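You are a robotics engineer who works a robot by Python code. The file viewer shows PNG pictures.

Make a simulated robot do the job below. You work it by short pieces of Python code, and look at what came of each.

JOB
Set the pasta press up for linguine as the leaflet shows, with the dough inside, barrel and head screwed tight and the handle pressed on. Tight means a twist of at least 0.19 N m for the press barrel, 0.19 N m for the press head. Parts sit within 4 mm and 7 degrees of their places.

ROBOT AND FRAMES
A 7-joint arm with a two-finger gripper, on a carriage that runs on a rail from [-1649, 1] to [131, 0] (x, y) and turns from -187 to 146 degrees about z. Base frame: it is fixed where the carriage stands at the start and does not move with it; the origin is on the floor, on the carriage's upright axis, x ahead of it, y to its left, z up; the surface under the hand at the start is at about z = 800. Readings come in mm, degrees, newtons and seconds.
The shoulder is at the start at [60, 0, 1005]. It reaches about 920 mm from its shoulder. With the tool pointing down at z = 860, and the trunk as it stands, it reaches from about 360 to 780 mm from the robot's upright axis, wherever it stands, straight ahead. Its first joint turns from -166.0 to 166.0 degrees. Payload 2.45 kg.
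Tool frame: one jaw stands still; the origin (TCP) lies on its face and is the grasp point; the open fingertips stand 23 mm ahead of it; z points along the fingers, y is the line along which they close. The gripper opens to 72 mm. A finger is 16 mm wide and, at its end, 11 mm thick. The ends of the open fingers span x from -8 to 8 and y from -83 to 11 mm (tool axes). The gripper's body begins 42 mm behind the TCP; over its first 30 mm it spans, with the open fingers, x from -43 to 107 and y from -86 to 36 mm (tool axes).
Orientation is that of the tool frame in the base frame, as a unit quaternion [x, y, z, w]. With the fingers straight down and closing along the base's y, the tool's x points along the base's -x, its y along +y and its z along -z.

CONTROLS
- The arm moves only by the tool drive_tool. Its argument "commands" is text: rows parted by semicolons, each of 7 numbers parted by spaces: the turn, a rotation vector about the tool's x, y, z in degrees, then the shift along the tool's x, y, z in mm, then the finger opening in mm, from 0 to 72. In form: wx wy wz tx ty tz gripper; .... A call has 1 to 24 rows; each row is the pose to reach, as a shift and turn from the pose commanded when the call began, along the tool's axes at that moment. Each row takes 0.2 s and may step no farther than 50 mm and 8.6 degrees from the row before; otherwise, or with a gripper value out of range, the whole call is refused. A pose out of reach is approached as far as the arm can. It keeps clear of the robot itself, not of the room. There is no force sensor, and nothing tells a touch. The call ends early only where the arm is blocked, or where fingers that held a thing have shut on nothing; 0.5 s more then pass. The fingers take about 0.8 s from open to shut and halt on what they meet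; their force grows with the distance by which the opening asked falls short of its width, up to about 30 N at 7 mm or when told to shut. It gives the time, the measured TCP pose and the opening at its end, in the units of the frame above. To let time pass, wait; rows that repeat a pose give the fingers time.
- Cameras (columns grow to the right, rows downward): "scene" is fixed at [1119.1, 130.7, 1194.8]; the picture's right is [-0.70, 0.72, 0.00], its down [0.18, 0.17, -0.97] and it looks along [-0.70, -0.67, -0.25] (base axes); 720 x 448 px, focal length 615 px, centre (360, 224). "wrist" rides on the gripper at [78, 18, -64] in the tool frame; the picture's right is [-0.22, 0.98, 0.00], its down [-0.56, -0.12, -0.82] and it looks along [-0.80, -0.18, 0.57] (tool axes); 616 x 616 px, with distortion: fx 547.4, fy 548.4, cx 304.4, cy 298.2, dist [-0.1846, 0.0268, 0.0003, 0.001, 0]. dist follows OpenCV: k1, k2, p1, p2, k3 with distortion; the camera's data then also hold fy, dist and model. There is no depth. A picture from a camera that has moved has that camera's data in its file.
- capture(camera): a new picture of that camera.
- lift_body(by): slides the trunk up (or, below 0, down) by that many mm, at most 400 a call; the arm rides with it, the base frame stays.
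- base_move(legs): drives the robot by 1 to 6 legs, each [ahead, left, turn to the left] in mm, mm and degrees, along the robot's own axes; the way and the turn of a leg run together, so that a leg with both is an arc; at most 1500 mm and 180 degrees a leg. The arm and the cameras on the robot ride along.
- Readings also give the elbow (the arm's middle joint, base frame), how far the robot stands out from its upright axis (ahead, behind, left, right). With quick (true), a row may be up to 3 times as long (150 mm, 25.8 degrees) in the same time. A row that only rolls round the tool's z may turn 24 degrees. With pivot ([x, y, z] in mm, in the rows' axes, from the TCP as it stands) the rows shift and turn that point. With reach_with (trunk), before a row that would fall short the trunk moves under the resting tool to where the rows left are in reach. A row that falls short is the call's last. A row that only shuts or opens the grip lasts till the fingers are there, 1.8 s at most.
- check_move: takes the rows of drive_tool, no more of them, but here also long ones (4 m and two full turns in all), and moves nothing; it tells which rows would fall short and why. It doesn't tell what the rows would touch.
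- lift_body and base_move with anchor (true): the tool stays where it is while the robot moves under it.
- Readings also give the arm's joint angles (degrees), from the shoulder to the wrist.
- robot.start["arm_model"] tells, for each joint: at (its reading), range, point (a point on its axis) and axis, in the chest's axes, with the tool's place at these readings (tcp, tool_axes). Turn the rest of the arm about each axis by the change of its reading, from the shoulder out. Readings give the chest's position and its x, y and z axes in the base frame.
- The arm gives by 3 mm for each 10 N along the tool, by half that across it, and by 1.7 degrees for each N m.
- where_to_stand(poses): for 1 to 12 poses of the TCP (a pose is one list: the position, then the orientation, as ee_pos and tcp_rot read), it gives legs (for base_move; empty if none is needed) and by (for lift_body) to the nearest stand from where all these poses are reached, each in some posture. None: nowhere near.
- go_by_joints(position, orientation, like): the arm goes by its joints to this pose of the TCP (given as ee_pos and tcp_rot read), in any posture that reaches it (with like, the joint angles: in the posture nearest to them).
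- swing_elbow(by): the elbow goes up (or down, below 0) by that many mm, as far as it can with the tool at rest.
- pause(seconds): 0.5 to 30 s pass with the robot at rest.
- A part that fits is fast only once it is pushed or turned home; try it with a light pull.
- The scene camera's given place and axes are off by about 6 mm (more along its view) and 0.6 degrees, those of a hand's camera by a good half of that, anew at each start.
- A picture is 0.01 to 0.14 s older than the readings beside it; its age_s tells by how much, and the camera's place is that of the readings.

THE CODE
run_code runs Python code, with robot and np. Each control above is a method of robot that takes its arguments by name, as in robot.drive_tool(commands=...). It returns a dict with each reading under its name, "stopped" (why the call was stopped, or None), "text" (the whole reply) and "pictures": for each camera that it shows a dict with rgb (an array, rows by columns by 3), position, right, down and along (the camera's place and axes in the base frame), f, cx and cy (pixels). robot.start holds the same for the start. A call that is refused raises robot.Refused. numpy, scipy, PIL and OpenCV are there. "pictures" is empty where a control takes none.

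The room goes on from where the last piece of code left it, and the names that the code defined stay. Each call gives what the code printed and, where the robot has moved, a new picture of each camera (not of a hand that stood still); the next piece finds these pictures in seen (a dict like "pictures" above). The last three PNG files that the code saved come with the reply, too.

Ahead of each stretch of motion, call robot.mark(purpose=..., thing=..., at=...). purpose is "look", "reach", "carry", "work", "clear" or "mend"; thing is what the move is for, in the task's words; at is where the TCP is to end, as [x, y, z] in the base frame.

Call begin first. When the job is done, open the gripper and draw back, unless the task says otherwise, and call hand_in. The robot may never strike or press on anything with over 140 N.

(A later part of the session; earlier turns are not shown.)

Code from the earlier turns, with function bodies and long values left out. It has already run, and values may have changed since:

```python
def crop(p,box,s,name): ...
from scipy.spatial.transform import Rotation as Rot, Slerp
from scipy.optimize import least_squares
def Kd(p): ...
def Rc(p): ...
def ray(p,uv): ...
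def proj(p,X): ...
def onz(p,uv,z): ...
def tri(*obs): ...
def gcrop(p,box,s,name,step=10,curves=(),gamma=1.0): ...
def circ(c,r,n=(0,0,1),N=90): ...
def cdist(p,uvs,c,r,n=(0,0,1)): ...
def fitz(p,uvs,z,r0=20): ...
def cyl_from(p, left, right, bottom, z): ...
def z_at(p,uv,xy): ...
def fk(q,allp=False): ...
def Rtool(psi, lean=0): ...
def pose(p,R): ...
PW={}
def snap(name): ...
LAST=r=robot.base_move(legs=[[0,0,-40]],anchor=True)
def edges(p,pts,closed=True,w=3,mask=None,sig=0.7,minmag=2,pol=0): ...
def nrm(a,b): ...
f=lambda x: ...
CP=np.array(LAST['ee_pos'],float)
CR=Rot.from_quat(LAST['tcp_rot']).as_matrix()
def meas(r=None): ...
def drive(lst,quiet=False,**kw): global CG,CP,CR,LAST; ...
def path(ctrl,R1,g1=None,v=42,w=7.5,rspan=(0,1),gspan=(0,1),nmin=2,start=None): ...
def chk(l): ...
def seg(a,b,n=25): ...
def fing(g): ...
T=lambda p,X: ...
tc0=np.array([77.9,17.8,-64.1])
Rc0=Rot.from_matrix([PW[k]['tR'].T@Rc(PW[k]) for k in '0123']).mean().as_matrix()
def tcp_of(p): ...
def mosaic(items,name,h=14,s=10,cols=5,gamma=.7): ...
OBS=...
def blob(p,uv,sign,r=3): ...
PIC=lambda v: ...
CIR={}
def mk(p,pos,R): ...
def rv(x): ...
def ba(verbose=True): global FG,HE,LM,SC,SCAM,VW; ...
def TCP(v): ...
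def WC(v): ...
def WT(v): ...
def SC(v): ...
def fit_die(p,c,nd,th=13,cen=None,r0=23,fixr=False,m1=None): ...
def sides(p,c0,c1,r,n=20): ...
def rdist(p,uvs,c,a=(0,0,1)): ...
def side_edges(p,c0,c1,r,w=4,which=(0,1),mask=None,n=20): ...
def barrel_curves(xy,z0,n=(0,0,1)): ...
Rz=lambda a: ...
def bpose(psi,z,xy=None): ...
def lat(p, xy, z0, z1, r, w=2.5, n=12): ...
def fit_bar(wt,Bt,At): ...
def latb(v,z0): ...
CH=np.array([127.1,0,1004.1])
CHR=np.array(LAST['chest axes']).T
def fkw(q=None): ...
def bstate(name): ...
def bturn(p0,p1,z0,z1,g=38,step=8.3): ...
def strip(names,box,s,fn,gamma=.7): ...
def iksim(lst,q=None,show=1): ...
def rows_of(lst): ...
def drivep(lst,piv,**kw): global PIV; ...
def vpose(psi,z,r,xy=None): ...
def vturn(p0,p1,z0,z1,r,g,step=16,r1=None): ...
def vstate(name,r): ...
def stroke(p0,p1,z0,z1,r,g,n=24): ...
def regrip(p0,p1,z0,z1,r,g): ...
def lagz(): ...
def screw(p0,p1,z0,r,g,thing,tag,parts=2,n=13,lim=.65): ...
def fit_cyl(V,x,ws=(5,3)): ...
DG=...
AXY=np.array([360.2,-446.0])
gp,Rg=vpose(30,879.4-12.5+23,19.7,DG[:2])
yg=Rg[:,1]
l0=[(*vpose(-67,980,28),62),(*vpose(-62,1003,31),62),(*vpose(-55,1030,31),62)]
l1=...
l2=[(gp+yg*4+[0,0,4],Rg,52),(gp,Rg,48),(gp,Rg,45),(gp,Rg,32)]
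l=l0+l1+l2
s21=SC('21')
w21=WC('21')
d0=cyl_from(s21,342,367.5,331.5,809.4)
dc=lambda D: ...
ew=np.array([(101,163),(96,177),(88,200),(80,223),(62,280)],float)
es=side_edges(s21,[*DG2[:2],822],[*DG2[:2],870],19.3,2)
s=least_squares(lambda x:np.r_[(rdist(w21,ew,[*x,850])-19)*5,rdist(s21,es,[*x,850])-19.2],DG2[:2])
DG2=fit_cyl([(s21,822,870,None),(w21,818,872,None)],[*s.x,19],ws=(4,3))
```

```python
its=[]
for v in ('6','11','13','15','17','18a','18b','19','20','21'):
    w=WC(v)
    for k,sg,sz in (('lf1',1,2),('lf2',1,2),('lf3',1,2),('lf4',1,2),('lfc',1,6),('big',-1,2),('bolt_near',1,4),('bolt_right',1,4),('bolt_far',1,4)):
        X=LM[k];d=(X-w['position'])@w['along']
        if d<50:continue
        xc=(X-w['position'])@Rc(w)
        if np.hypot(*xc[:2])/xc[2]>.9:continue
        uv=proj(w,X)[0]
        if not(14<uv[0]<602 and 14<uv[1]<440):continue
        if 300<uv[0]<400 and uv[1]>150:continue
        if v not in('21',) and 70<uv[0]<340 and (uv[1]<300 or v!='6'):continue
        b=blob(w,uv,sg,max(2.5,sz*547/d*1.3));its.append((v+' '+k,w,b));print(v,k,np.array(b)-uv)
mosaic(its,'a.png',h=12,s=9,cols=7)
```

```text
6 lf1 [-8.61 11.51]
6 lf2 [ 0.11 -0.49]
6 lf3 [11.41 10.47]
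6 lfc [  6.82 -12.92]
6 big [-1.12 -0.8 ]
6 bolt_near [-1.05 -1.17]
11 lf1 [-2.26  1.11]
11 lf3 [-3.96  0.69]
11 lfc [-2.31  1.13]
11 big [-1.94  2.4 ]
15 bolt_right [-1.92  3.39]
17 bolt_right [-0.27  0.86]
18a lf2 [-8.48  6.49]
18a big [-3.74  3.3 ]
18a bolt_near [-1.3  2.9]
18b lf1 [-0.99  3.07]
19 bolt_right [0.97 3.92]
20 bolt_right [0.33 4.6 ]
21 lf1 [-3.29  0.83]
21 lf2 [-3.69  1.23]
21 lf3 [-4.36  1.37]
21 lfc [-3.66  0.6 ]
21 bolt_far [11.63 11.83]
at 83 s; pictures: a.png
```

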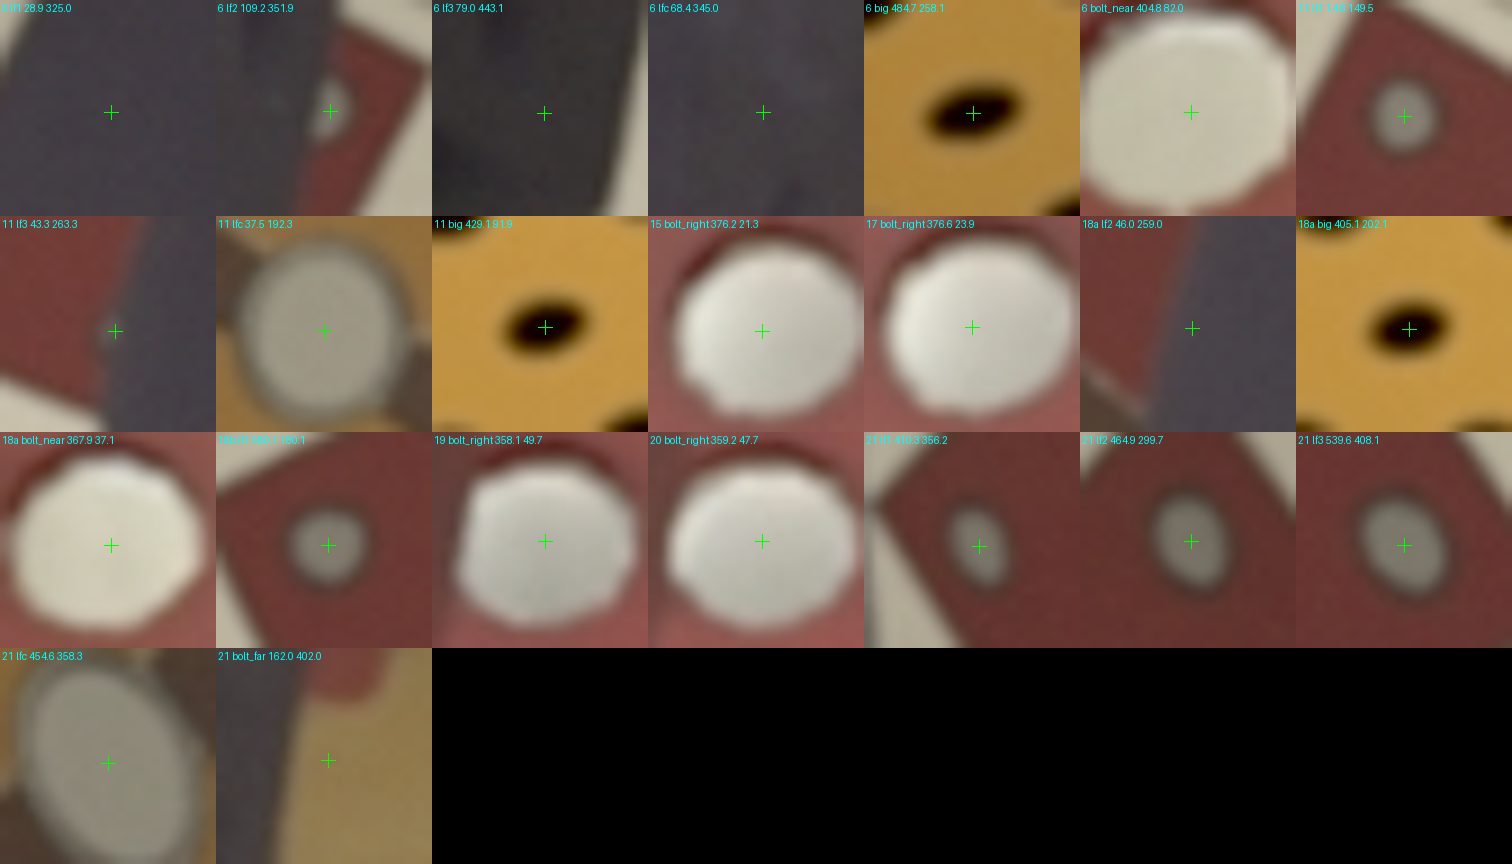

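```python
good=['6 big','6 bolt_near','11 lf1','11 lfc','11 big','15 bolt_right','17 bolt_right','18a big','18a bolt_near','18b lf1','20 bolt_right','21 lf1','21 lf2','21 lf3','21 lfc']
adj={'6 bolt_near':(-.8,.3),'15 bolt_right':(1,.3),'17 bolt_right':(1,.3),'18a bolt_near':(-.5,.5),'20 bolt_right':(0,.8)}
for lab,w,b in its:
    if lab in good: v,k=lab.split();OBS[k][v]=tuple(np.array(b)+adj.get(lab,(0,0)))
ob={}
for v in ('18a','18b','18c','19','20'):
    w=WC(v);x=np.array([*AXY,20.4])
    for ww in (9,3):
        e=edges(w,circ([*x[:2],997.3],x[2]),w=ww,pol=1,mask=lambda u,m:m[1]>-.3);x,res=fitz(w,e,997.3,20.4)
    print(v,x,res);ob[v]=e
CIR['mouth']=dict(c=np.array([*AXY,997.3]),r=20.4,obs=ob)
dd=np.array([PW[k]['tp']-tcp_of(PW[k])[0] for k in PW]);print(dd.mean(0),dd.std(0))
dt=np.array([PW[k]['tR'].T@(PW[k]['tp']-tcp_of(PW[k])[0]) for k in PW]);print(dt.mean(0),dt.std(0))
_tcp=tcp_of
def tcp_of(p):
    R=Rc(p)@Rc0.T;t=p['position']-R@tc0
    return (t+p['tp'])/2,Rot.from_matrix([R,R,p['tR']]).mean().as_matrix()
ba()
```

```text
18a [ 360.27 -446.89   20.84] 0.2761494625773481
18b [ 357.58 -445.73   21.12] 0.297954767440871
18c [ 359.7  -444.75   20.3 ] 2.8793414007619003
19 [ 359.73 -445.77   20.39] 0.21827139215078312
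20 [ 359.57 -445.13   20.23] 0.2428469340548766
[0.76 0.33 0.67] [0.81 0.82 0.63]
[-0.35  0.06 -0.66] [0.86 1.07 0.65]
res big 18a [ 1.27 -0.18]
cir bore 5 51 0.2 -0.07
cir bore 2 63 0.16 0.19
cir rim 5 37 0.41 0.05
cir rim 2 86 0.19 -0.17
cir rim S 4 0.15 0.02
cir mouth 18a 34 0.14 -0.03
cir mouth 18b 54 0.12 -0.03
cir mouth 18c 24 2.04 -0.38
cir mouth 19 27 0.14 -0.03
cir mouth 20 24 0.09 0.03
fw [-0.65 -0.47]
fw [-0.26  0.04]
fw [-0.31  0.46]
fs [0.07 0.46]
cost 100.52533213756605 he [ 3.18 -1.57 -0.35  0.04  0.24 -0.21] [0.34 0.24 0.5  0.05 0.06 0.08] 
sc [ 0.09 -0.36 -3.89  0.07  0.08  0.08] [1.99 1.95 2.15 0.13 0.12 0.1 ] fg [-0.49  0.77 -0.01]
0 [-0.07  0.1   0.04  0.02  0.   -0.04]
11 [ 0.27  0.25 -0.39 -0.    0.01  0.1 ]
15 [-0.28 -0.07 -0.   -0.    0.02  0.  ]
17 [-0.14  0.38  0.2   0.03  0.01 -0.  ]
18a [-0.23  0.55 -0.71  0.    0.05  0.06]
18b [ 0.01  0.03 -0.9   0.04  0.01 -0.  ]
18c [ 0.53 -0.57 -0.13 -0.06  0.05 -0.01]
19 [-0.22  0.37  0.11  0.   -0.    0.  ]
2 [-0.09 -0.1   0.37 -0.04 -0.07  0.  ]
20 [-0.12 -0.22  0.28 -0.03 -0.04  0.  ]
21 [ 0.02 -0.23  0.13 -0.01  0.01  0.02]
3 [-0.25 -0.04 -0.21  0.04  0.01 -0.02]
4 [-0.18  0.05  0.1  -0.01  0.01 -0.03]
5 [ 0.21 -0.18  0.22 -0.01 -0.02 -0.03]
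6 [ 0.9  -0.28  0.55 -0.01 -0.04 -0.04]
bolt_near [ 412.52 -413.1   809.3 ]
bolt_right [ 307.89 -413.08  809.64]
bolt_far [ 308.21 -522.06  809.06]
board_c1 [ 443.93 -375.32  809.71]
board_c2 [ 737.68 -327.55  810.35]
ling [ 571.91 -336.56  819.68]
spag [ 693.24 -390.16  825.29]
big [ 505.54 -420.82  825.36]
lf1 [ 415.82 -646.82  819.03]
lf2 [ 468.78 -646.66  819.12]
lf3 [ 468.75 -674.31  867.13]
lf4 [ 415.93 -674.39  866.98]
lfc [ 442.22 -654.88  832.96]
bore [ 360.2  -445.3   888.98   19.82] [0.39 0.32 0.78 0.11]
rim [ 360.21 -445.35  894.03   26.91] [0.31 0.26 0.61 0.1 ]
mouth [ 359.77 -444.55  997.8    20.82] [0.18 0.22 0.49 0.09]
at 83 s; pictures: none, as the robot has not moved
```

```python
CIR['mouth']['obs'].pop('18c');ba(False)
OFF=np.array([-.2,-.3,-.3]);AXY=np.array([360.2,-445.2]);zb=810.6
w21=WC('21');s21=SC('21')
DG2=fit_cyl([(s21,822,870,None),(w21,818,872,None)],DG2,ws=(4,3))
gp,Rg=vpose(30,880.5-13+23,19.6,DG2[:2]);pre=gp+yg*9+[0,0,30]
l=path([CP+[0,0,45],pre+[0,0,20]+yg*12,pre],Rg,58,v=28,gspan=(.35,.9))
for p,R,g in l: print(Rg.T@(p-gp),round(g,1))
robot.mark(purpose='mend',thing='dough',at=list(gp))
drive(l);vstate('22',28.6)
dc=lambda D:[circ([*D[:2],z],r) for z,r in ((zb,15),(zb+4.5,19),(zb+65.5,19),(zb+70,15))]
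gcrop(WC('22'),(40,0,400,300),3.5,'c.png',step=20,curves=dc(DG2),gamma=.8)
```

```text
cost 43.80971845903831 he [ 3.26 -1.49 -0.3   0.1   0.21 -0.24] [0.35 0.25 0.5  0.05 0.06 0.08] 
sc [ 0.1   0.11 -4.29  0.03  0.08  0.1 ] [1.98 1.95 2.16 0.13 0.12 0.1 ] fg [-0.48  0.81 -0.02]
bore [ 360.2  -445.32  889.02   19.82] [0.39 0.32 0.78 0.11]
rim [ 360.21 -445.37  894.07   26.92] [0.31 0.26 0.61 0.1 ]
mouth [ 359.88 -444.75  997.76   20.9 ] [0.19 0.22 0.5  0.09]
[ 507.31 -474.32   19.27] [39, 19] [19.37, 19.28] 0.22687616800372998
[ 1.2  66.13 -7.57] 32.0
[  0.98  57.49 -28.39] 32.3
[  0.47  36.39 -40.54] 45.8
[  0.05  14.6  -36.04] 58.0
[  0.   9. -30.] 58.0
t 84.4 n 5 pos [ 524.  -498.5  922. ] err [2.59 0.89 1.8 ] rot err [-0.11 -0.03  0.13] g 57.9 q [24.5, 43.8, 19.4, 86.8, -33.3, 61.1, 93.4] 
["joints allow a turn about the tool's z of: [190.0, -280.0]"]
22 axis [ 508.77 -473.93  921.9 ] d [1.45 0.39 1.4 ] rot [-0.06 -0.05  0.19] lagz [0.22 0.13 0.22]
at 84 s; pictures: scene, wrist, c.png
```

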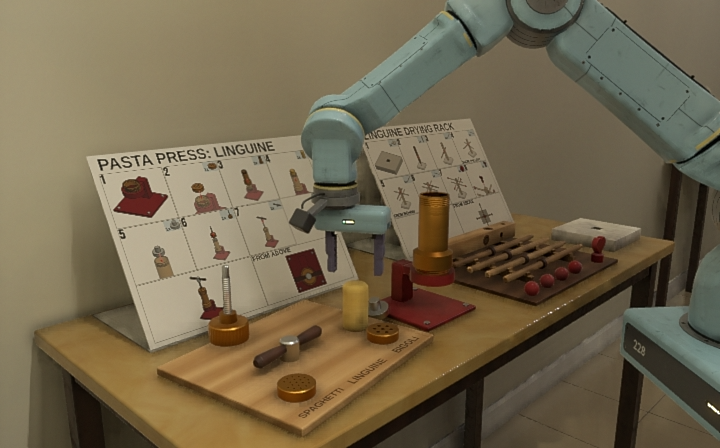

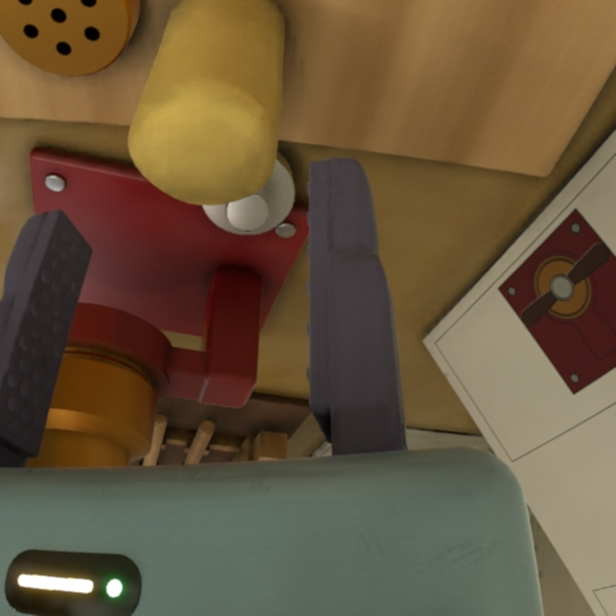

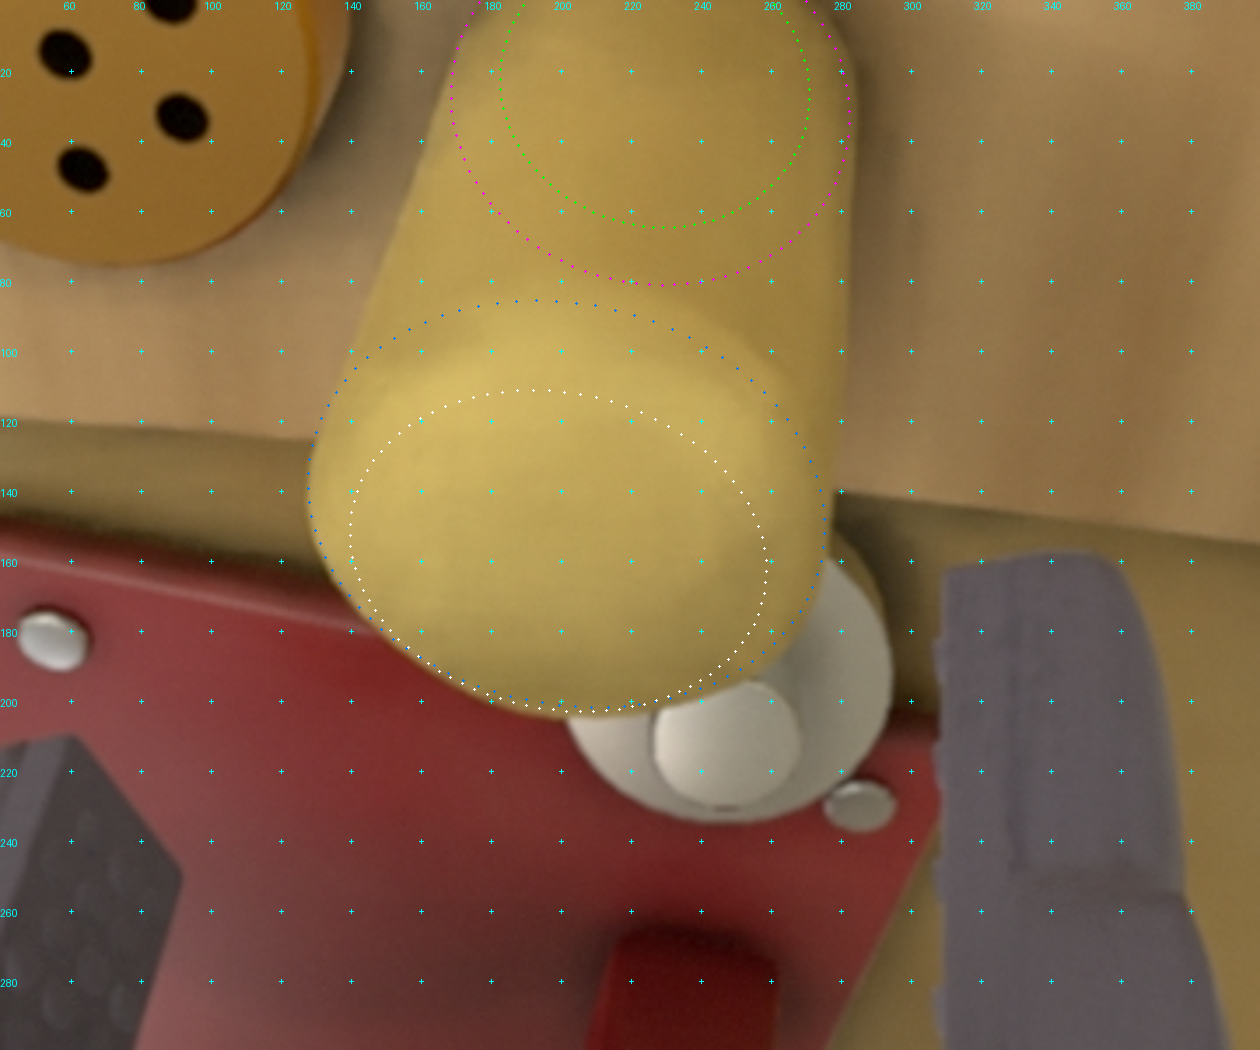

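```python
w=WC('22')
for k,sg,r in (('lf1',1,4),('lf2',1,4),('lf3',1,4),('lfc',1,11),('bolt_near',1,10)):
    OBS[k]['22']=blob(w,proj(w,LM[k])[0],sg,r);print(k,np.array(OBS[k]['22'])-proj(w,LM[k])[0])
OBS['bolt_near']['22']=(54.8,182.8);OBS['big']['22']=(58.3,14.8)
ba(False);w=WC('22')
DG2=fit_cyl([(SC('22'),822,870,None),(WC('21'),818,872,None),(w,820,872,None)],DG2,ws=(4,3))
err=w['tp']-CP;print('err',err)
gp=np.array([*DG2[:2],880.8-13+23])+yg*19.2-err
l=[(gp+yg*8+[0,0,22],Rg,58),(gp+yg*7+[0,0,8],Rg,58),(gp+yg*3+[0,0,0],Rg,56),(gp,Rg,52),(gp,Rg,47),(gp,Rg,32)]
robot.mark(purpose='reach',thing='dough',at=list(gp))
drive(l);vstate('23',19)
```

```text
lf1 [ 0.99 -0.09]
lf2 [1.09 0.07]
lf3 [0. 0.]
lfc [1.19 0.25]
bolt_near [0.51 0.45]
cost 47.746268008819506 he [ 3.26 -1.49 -0.25  0.12  0.21 -0.24] [0.33 0.23 0.49 0.04 0.05 0.07] 
sc [ 0.42  0.01 -4.97  0.01  0.11  0.09] [1.94 1.93 2.12 0.12 0.12 0.1 ] fg [-0.47  0.8  -0.02]
bore [ 360.19 -445.39  889.     19.81] [0.38 0.32 0.77 0.11]
rim [ 360.21 -445.45  894.02   26.92] [0.29 0.25 0.6  0.1 ]
mouth [ 359.88 -444.81  997.75   20.9 ] [0.19 0.22 0.49 0.09]
[ 507.11 -474.48   19.17] [40, 19, 40] [19.18, 19.2, 19.14] 0.2064838698563488
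err [1.63 0.85 1.95]
t 86.3 n 6 pos [ 516.7 -491.8  890.4] err [1.62 0.16 1.55] rot err [0.08 0.14 0.13] g 33.5 q [24.2, 45.4, 18.3, 90.4, -32.4, 55.1, 96.2] 
["joints allow a turn about the tool's z of: [190.0, -290.0]"]
23 axis [ 506.61 -475.07  889.21] d [0.84 0.14 0.06] rot [0.06 0.11 0.15] lagz [0.15 0.13 0.17]
at 86 s; pictures: scene, wrist
```

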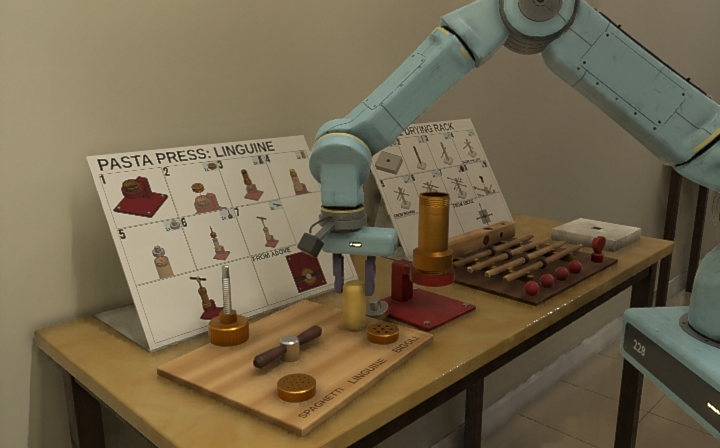

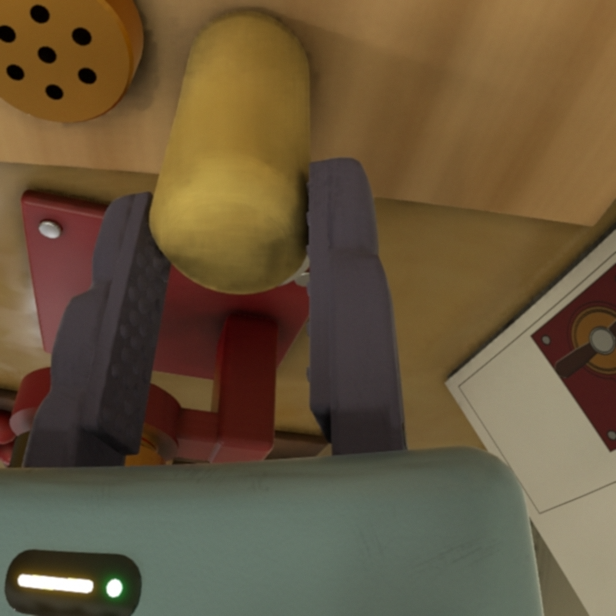

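```python
w=WC('23');print(np.array(blob(w,proj(w,LM['big'])[0],-1,8))-proj(w,LM['big'])[0])
D3=fit_cyl([(SC('23'),822,862,None),(w,820,858,None)],DG2,ws=(6,3))
Dt=w['tR'].T@([*D3[:2],zb]-w['tp']);print('dough base in tool',Dt)
Rh=Rtool(10)
hp=np.array([*AXY,1008])-Rh@Dt+OFF
l=path([CP+[0,0,120],hp+[110,-20,50],hp+[0,0,55],hp],Rh,v=36,rspan=(.15,.9))
for p,R,g in l: b=p+R@Dt;print(b.round(),np.linalg.norm(b[:2]-AXY).round())
if chk(l):
    robot.mark(purpose='carry',thing='dough',at=[hp[0],hp[1],1023])
    drive(l);vstate('24',-Dt[1])
    w=WC('24')
    gcrop(w,(120,0,380,300),4,'a.png',step=20,curves=[circ([*AXY,997.8],20.9),circ([*AXY,998.8],23),T(w,circ(Dt-[0,0,4.5],19))],gamma=.8)
    gcrop(SC('24'),(400,120,470,215),10,'b.png',gamma=.8)
    s=SC('24');print(lat(s,AXY,1014,1035,19),lat(s,AXY,1035,1060,19),lat(s,AXY,960,995,23.7))
```

```text
[0.57 0.64]
[ 506.92 -472.89   20.05] [32, 23] [19.88, 20.08] 0.2875921903279183
dough base in tool [  1.47 -20.77  79.17]
[ 506. -473.  814.] 148.0
[ 506. -473.  826.] 148.0
[ 504. -473.  846.] 147.0
[ 502. -472.  873.] 144.0
[ 496. -471.  906.] 138.0
[ 487. -469.  938.] 129.0
[ 474. -467.  969.] 116.0
[ 457. -463.  997.] 98.0
[ 434. -459. 1020.] 75.0
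[ 405. -454. 1035.] 46.0
[ 379. -449. 1035.] 19.0
[ 364. -446. 1023.] 4.0
[ 360. -446. 1012.] 0.0
[ 360. -446. 1008.] 0.0
14 every row is in reach
t 89.5 n 14 pos [ 362.8 -466.1 1088.8] err [0.64 0.11 1.93] rot err [ 0.23  0.02 -0.13] g 32.7 q [36.4, 18.1, 13.7, 98.8, -25.8, 75.1, 87.6] 
["joints allow a turn about the tool's z of: [90.0, -290.0]"]
24 axis [ 359.42 -445.12 1088.12] d [0.67 0.33 0.94] rot [ 0.13  0.03 -0.13] lagz [-0.2  -0.13 -0.05]
[-20.4   18.08  -1.16] [-20.85  19.46  -0.7 ] [-24.01  23.23  -0.39]
at 90 s; pictures: scene, wrist, a.png, b.png
```

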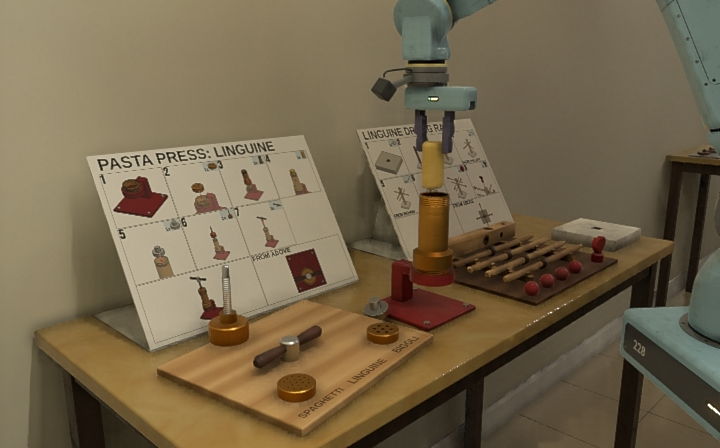

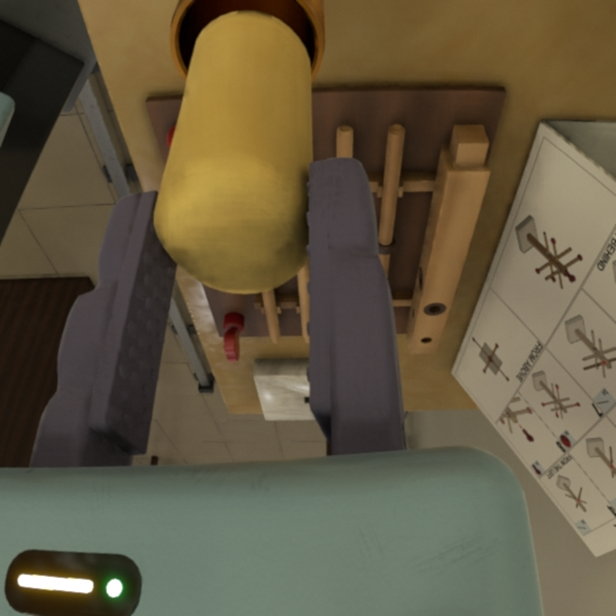

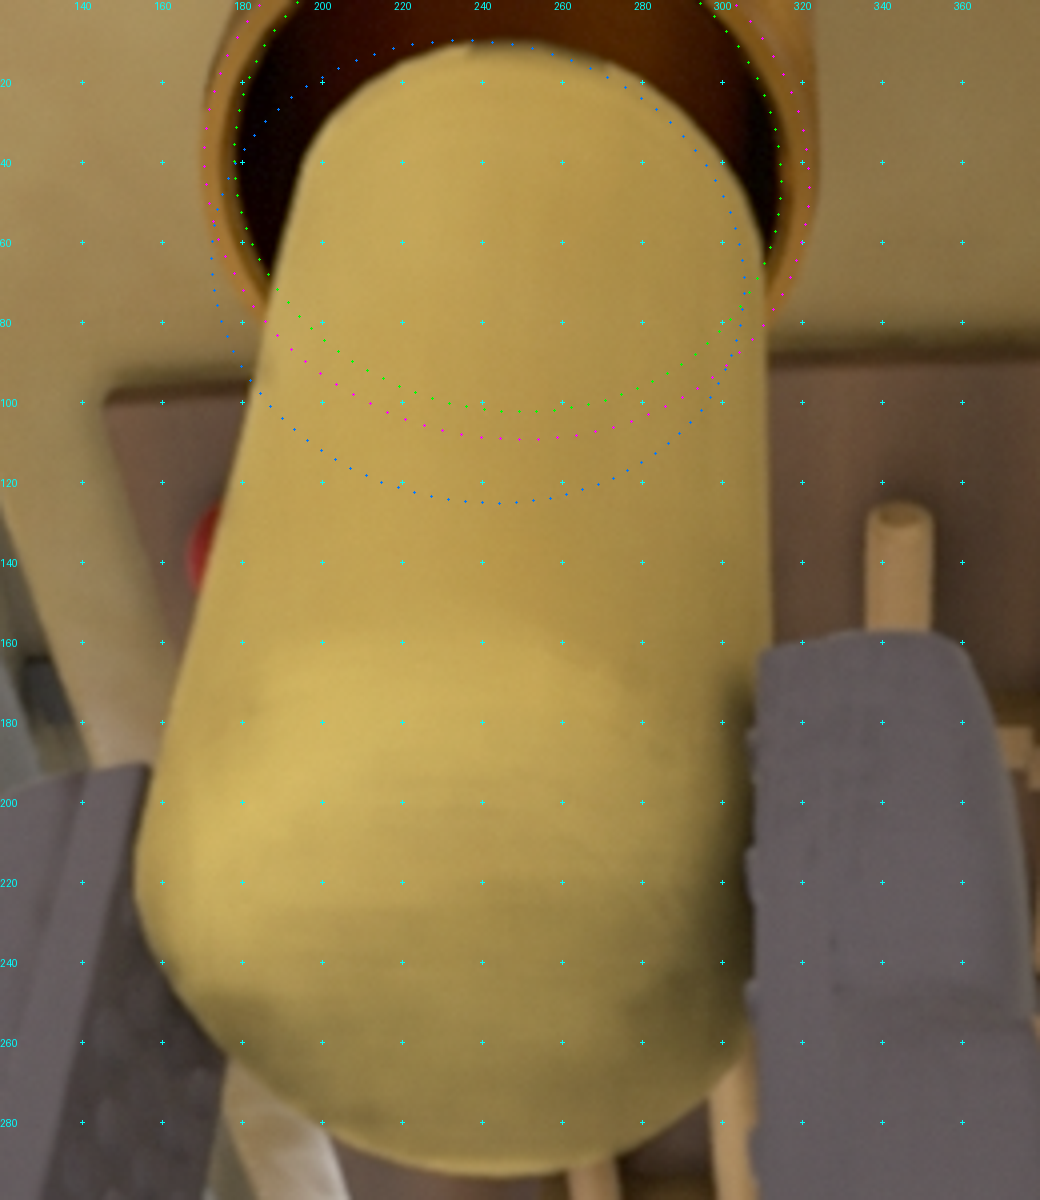

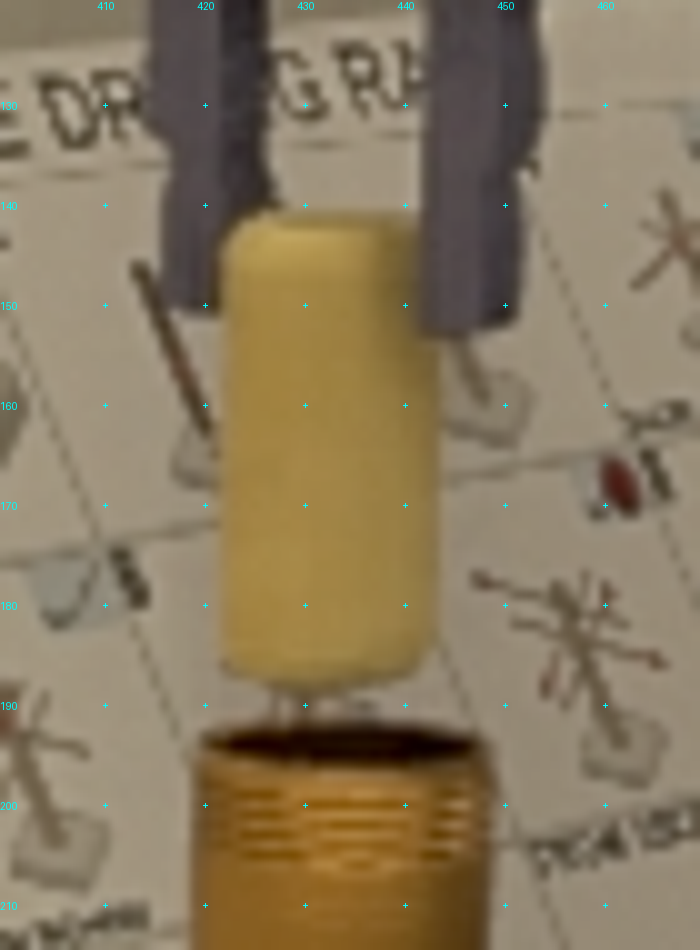

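```python
w=WC('24');s=SC('24')
cx=T(w,[0,-16.4,0])[0][:2]
def rightv(p,xy):
    d=np.array(xy)-p['position'][:2];d/=np.linalg.norm(d);r=np.array([d[1],-d[0]]);return r if r@p['right'][:2]>0 else -r
a=lat(s,cx,1014,1045,17.2,2);b=lat(w,cx,1018,1040,16.8,8);m=lat(s,AXY,960,995,23.7)
print(a,b,m)
e=edges(w,circ([*AXY,997.8],20.9,N=200),w=4,pol=1,mask=lambda u,n:u[1]<62);x,res=fitz(w,e,997.8,20.9);print('mouth',x,res)
rs,rw=rightv(s,cx),rightv(w,cx)
dpos=cx+np.linalg.solve(np.array([rs,rw]),[a[2],b[2]]);mpos=AXY+np.linalg.solve(np.array([rs,rw]),[m[2],rw@(x[:2]-AXY)])
print(cx,dpos,mpos,'corr',mpos-dpos,AXY-cx)
```

```text
[-17.51  16.12  -0.69] [-18.14  15.78  -1.18] [-24.01  23.23  -0.39]
mouth [ 360.14 -445.17   21.47] 1.9940365512879283
[ 360.01 -449.12] [ 362.14 -448.37] [ 360.72 -445.29] corr [-1.42  3.08] [0.19 3.92]
at 90 s; pictures: none, as the robot has not moved
```

```python
tp=np.array([CP[0]-.7,CP[1]+3.5,0])
l=[(tp+[0,0,z],Rh,32) for z in (1084,1080,1075,1069,1060,1048,1036,1027,1023)]
drive(l);vstate('25',16.4)
gcrop(SC('25'),(400,140,470,225),10,'b.png',gamma=.8)
```

```text
t 91.8 n 9 pos [ 361.5 -462.1 1024. ] err [0.04 0.61 1.  ] rot err [ 0.23  0.02 -0.24] g 32.7 q [37.5, 21.7, 15.1, 105.9, -23.8, 62.5, 93.8] 
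["joints allow a turn about the tool's z of: [210.0, -290.0]"]
25 axis [ 358.63 -446.2  1023.66] d [-0.18  0.06  0.36] rot [ 0.13  0.05 -0.19] lagz [-0.19 -0.24 -0.15]
at 92 s; pictures: scene, wrist, b.png
```

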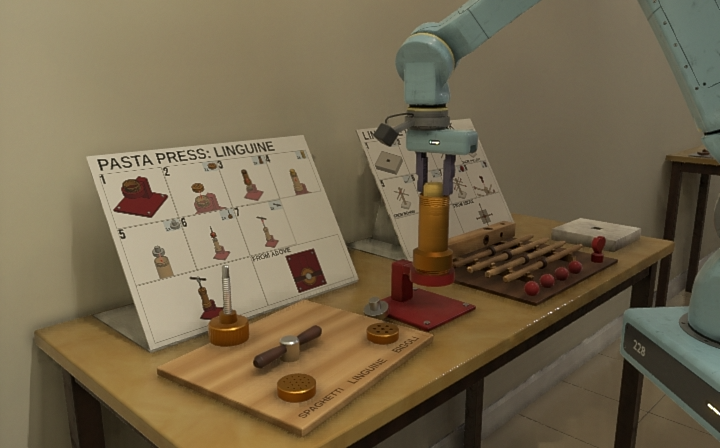

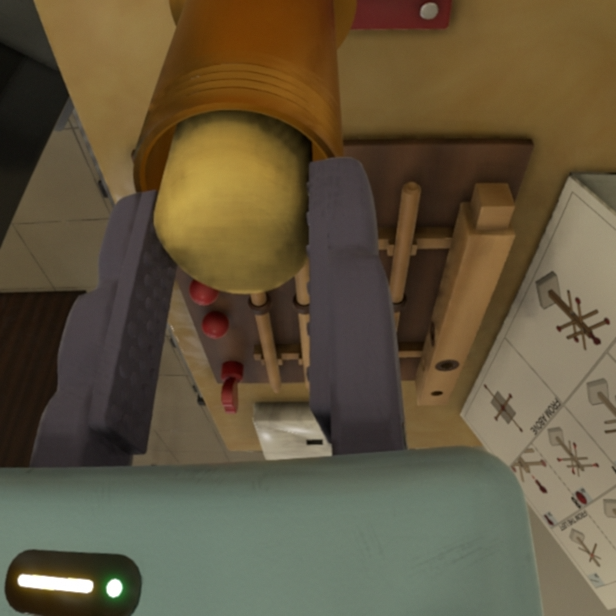

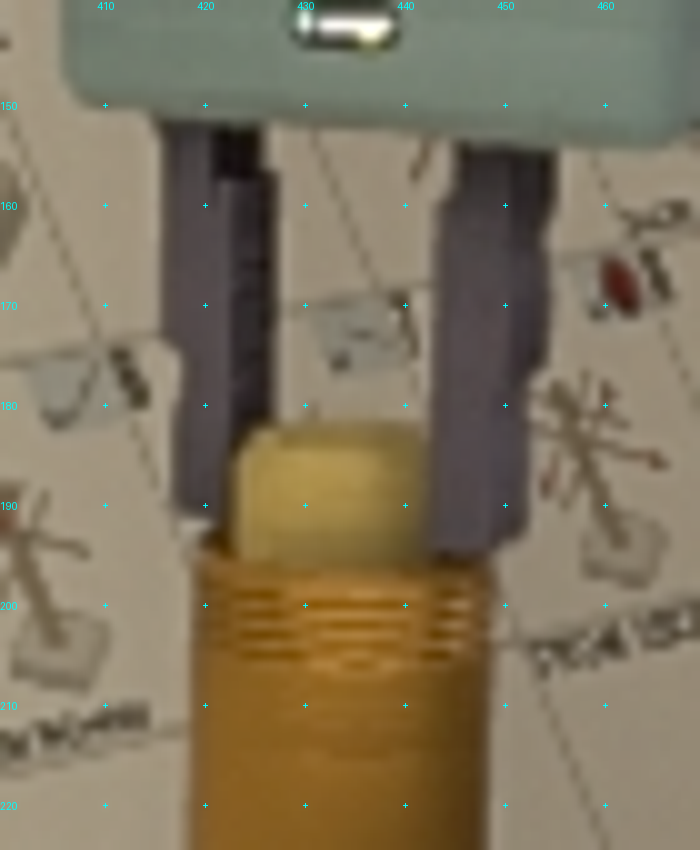

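```python
robot.mark(purpose='clear',thing='dough',at=list(CP+Rh[:,1]*6))
drive([(CP+Rh[:,1]*2,Rh,37),(CP+Rh[:,1]*4+[0,0,.5],Rh,41),(CP+Rh[:,1]*6+[0,0,2],Rh,45)]);vstate('26',22.4)
w2=WC('2');w22=WC('22');sc=SC('S')
kn2=[(265.3,166),(268,162),(275,160.2),(282,161),(284.8,164.5),(282,168.3),(275,170.3),(268,169.3)]
kn22=[(226.3,211),(229,201),(256,195),(265,202),(268.2,212),(263,224),(247,229.6),(232,224)]
knS=[(368.3,300),(370,297.3),(374,296.3),(378,297),(379.6,299.3),(377,301.7),(372,302.6)]
d2=[(253,151),(255,145),(262,140.5),(271,138.5),(256,157.3),(262,161),(288,159.5),(294.5,155)]
d22=[(201.5,205),(208,217),(222,228.7),(246,234.7),(268,231),(290,210),(294.5,193),(290,174),(278,160)]
dS=[(363.2,309.5),(364.7,305.5),(381,300.5),(386,302),(388,306),(385.5,311),(380,314),(372,315.5),(366,314)]
def f(x):
    n=nrm(*x[3:5]);k=x[:3];d=k-n*x[6]
    return np.r_[cdist(w2,kn2,k,x[5],n),cdist(w22,kn22,k,x[5],n),cdist(sc,knS,k,x[5],n),cdist(w2,d2,d,x[7],n),cdist(w22,d22,d,x[7],n),cdist(sc,dS,d,x[7],n)]
s=least_squares(f,[441,-497,831,.25,0,8,16,20],loss='soft_l1',f_scale=.4);x=s.x;print(x,s.fun.std())
PK=x[:3].copy();PN=nrm(*x[3:5]);PRK,PH,PRD=x[5:8];print('tilt',np.degrees(np.arccos(PN[2])),np.degrees(np.arctan2(PN[1],PN[0])))
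pc=lambda k,n:[circ(k,PRK,n,40),circ(k-n*PH,PRK,n,40),circ(k-n*PH,PRD,n),circ(k-n*(PH+10),PRD,n)]
gcrop(w2,(240,125,310,185),14,'a.png',curves=pc(PK,PN),gamma=.8)
gcrop(w22,(185,140,310,250),8,'b.png',curves=pc(PK,PN),gamma=.8)
gcrop(SC('26'),(352,285,402,330),18,'c.png',curves=pc(PK,PN),gamma=.7)
```

```text
t 92.8 n 3 pos [ 362.4 -468.  1024.7] err [-0.1   0.62 -0.3 ] rot err [ 0.23  0.02 -0.24] g 45.4 q [37.5, 22.3, 14.9, 104.6, -24.1, 63.3, 93.4] 
["joints allow a turn about the tool's z of: [210.0, -290.0]"]
26 axis [ 358.23 -446.54 1024.75] d [-0.58 -0.28 -0.55] rot [ 0.12  0.03 -0.23] lagz [-0.17 -0.24 -0.28]
[ 441.22 -498.3   830.67    0.31    0.      8.64   15.98   20.6 ] 0.35905238901192194
tilt 17.34940991231491 0.4220840184525419
at 93 s; pictures: scene, wrist, a.png, b.png, c.png
```

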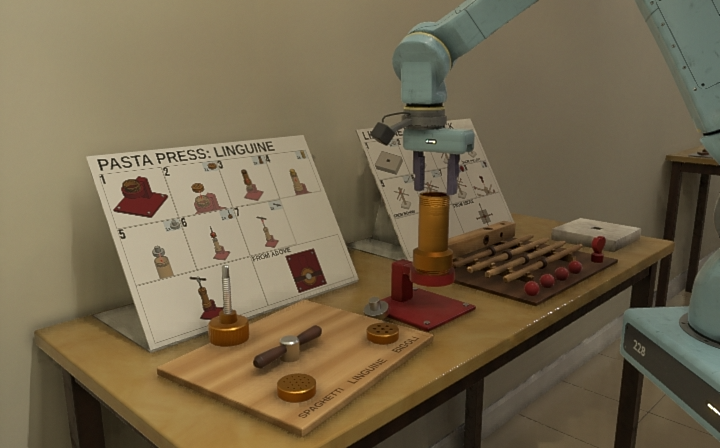

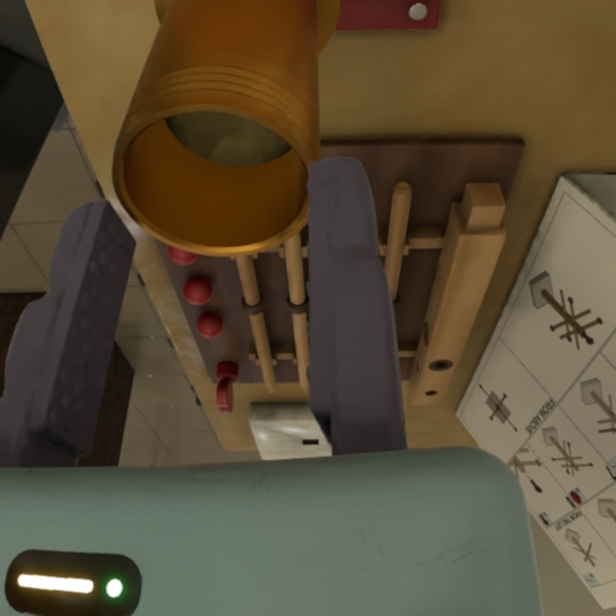

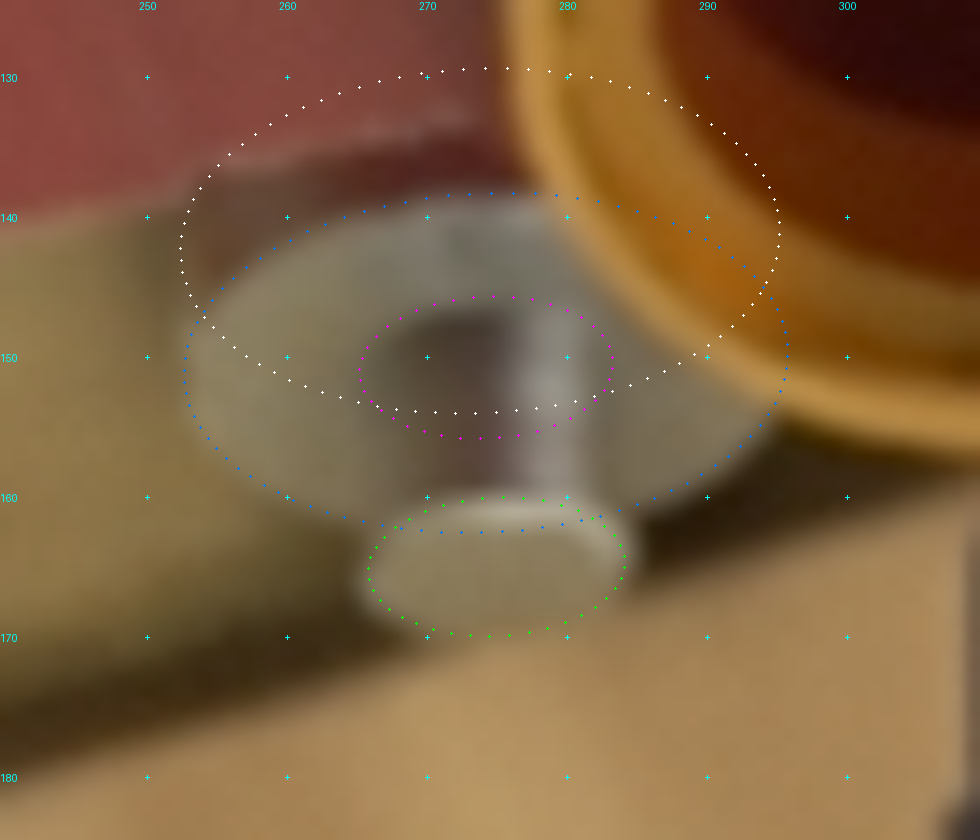

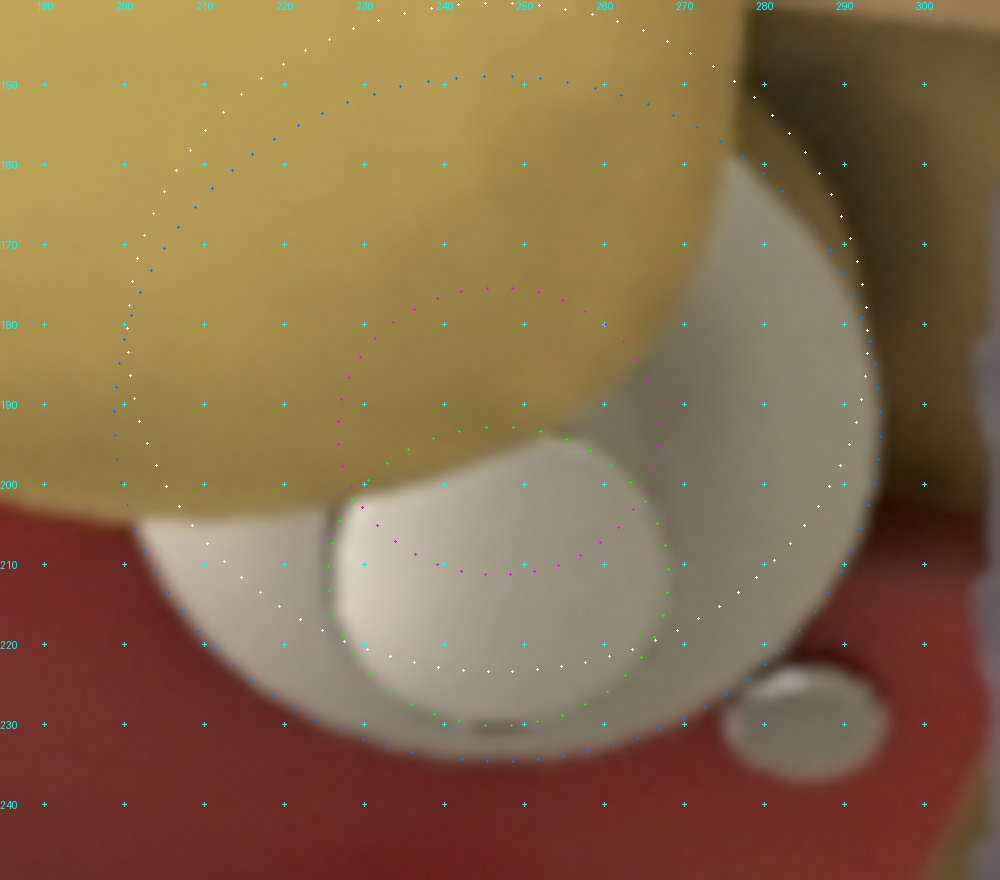

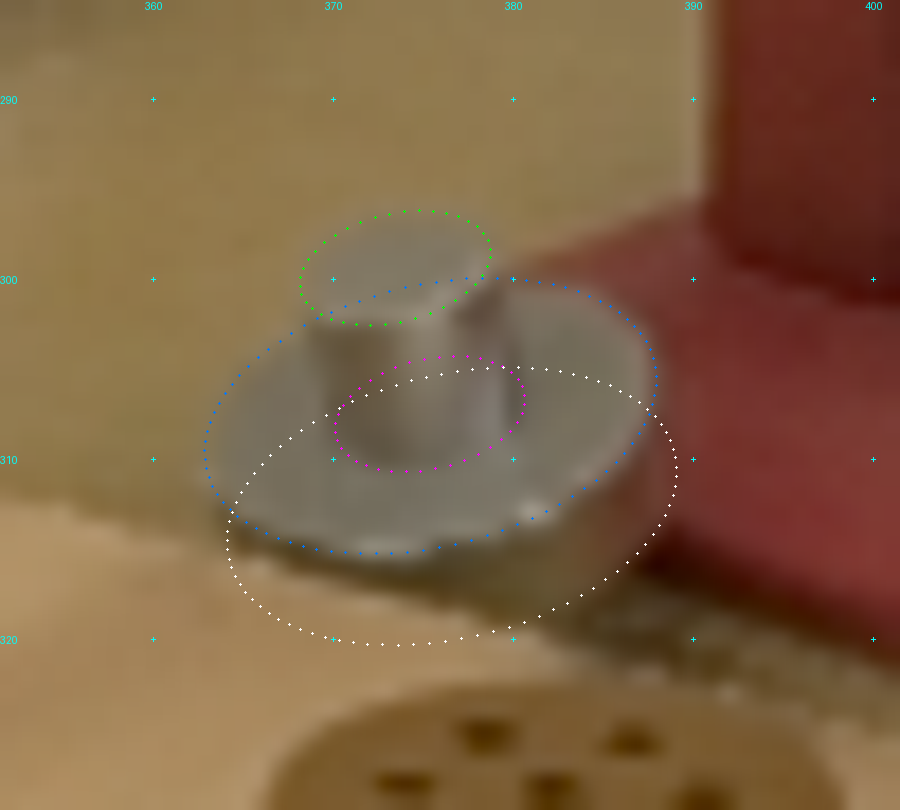

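```python
w=WC('26')
e=edges(w,circ([*AXY,997.8],21,N=120),w=5,mask=lambda u,n:u[1]>170 and u[0]<295,pol=1);print(fitz(w,e,997.8,21))
o,v=ray(w,(240,166));t=[t for t in np.linspace(100,260,1600) if np.linalg.norm((o+v*t)[:2]-AXY)<17.5][-1];print('dough top edge',o+v*t)
def boxpts(a,b,n=7):
    g=np.stack(np.meshgrid(*[np.linspace(a[i],b[i],n) for i in range(3)]),-1).reshape(-1,3);return g
def hand(g): return np.vstack([boxpts([-8,0,-42],[8,14,23]),boxpts([-8,-g-14,-42],[8,-g,23]),boxpts([-43,-86,-75],[30,36,-42],11),boxpts([30,-5,-100],[110,38,-42]),boxpts([-45,-45,-230],[45,45,-75],9)])
def clear_cyl(l,xy,r,ztop):
    out=[]
    for p,R,g in l:
        X=p+hand(g)@R.T;dr=np.maximum(np.linalg.norm(X[:,:2]-xy,axis=1)-r,0);dz=np.maximum(X[:,2]-ztop,0);out.append(np.hypot(dr,dz).min())
    return np.round(out)
Rp=Rtool(0.4,17.3)
pre=PK-Rp@np.array([-2,-18,50])+[-1.2,-.4,-1]
l=path([CP+[25,0,30],CP+[150,-40,20],pre-Rp[:,2]*70,pre],Rp,36,v=34,rspan=(.1,.75))
print(clear_cyl(l,AXY,24,999),clear_cyl(l,AXY,36,910));qs=iksim(l,show=4)
P=CH+fk(qs[-1],True)[2]@CHR.T;print(P)
if chk(l):
    robot.mark(purpose='reach',thing='piston',at=list(PK-Rp@np.array([0,-9,14])))
    drive(l);vstate('27',18);print(LAST['elbow'])
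    gcrop(WC('27'),(140,20,380,220),6,'a.png',step=20,curves=pc(PK,PN),gamma=.8)
```

```text
(array([ 362.5 , -445.18,   23.54]), np.float64(2.8028507343612303))
dough top edge [ 342.96 -447.83  971.24]
[ 6. 13. 17. 35. 57. 62. 59. 56. 50. 45. 44.] [ 95. 102. 105. 102.  93.  81.  67.  60.  54.  41.  37.]
swivel 6.100688213863442
[[ 31.  25.  13.  97. -28.  70.  97.]
 [ 19.  42.   9.  83. -43.  79. 115.]
 [ 20.  48.   8.  87. -43.  69. 122.]]
[[ 172.94  -38.74  835.71]
 [ 172.93  -38.72 1004.11]
 [ 218.49 -116.87 1085.59]
 [ 342.36 -318.35 1247.62]
 [ 405.29 -397.46 1202.99]
 [ 510.79 -516.18 1050.24]
 [ 490.08 -516.31  983.37]]
11 every row is in reach
t 95.2 n 11 pos [ 458.9 -515.8  877.1] err [1.97 0.78 0.29] rot err [-0.03  0.08  0.18] g 36.2 q [17.6, 48.1, 5.3, 86.4, -40.1, 68.1, 120.2] 
["joints allow a turn about the tool's z of: [170.0, -300.0]"]
27 axis [ 458.24 -498.23  875.98] d [ 1.24  0.05 -1.14] rot [0.02 0.1  0.23] lagz [0.28 0.18 0.24]
[352.4, -316.0, 1246.1]
at 95 s; pictures: scene, wrist, a.png
```

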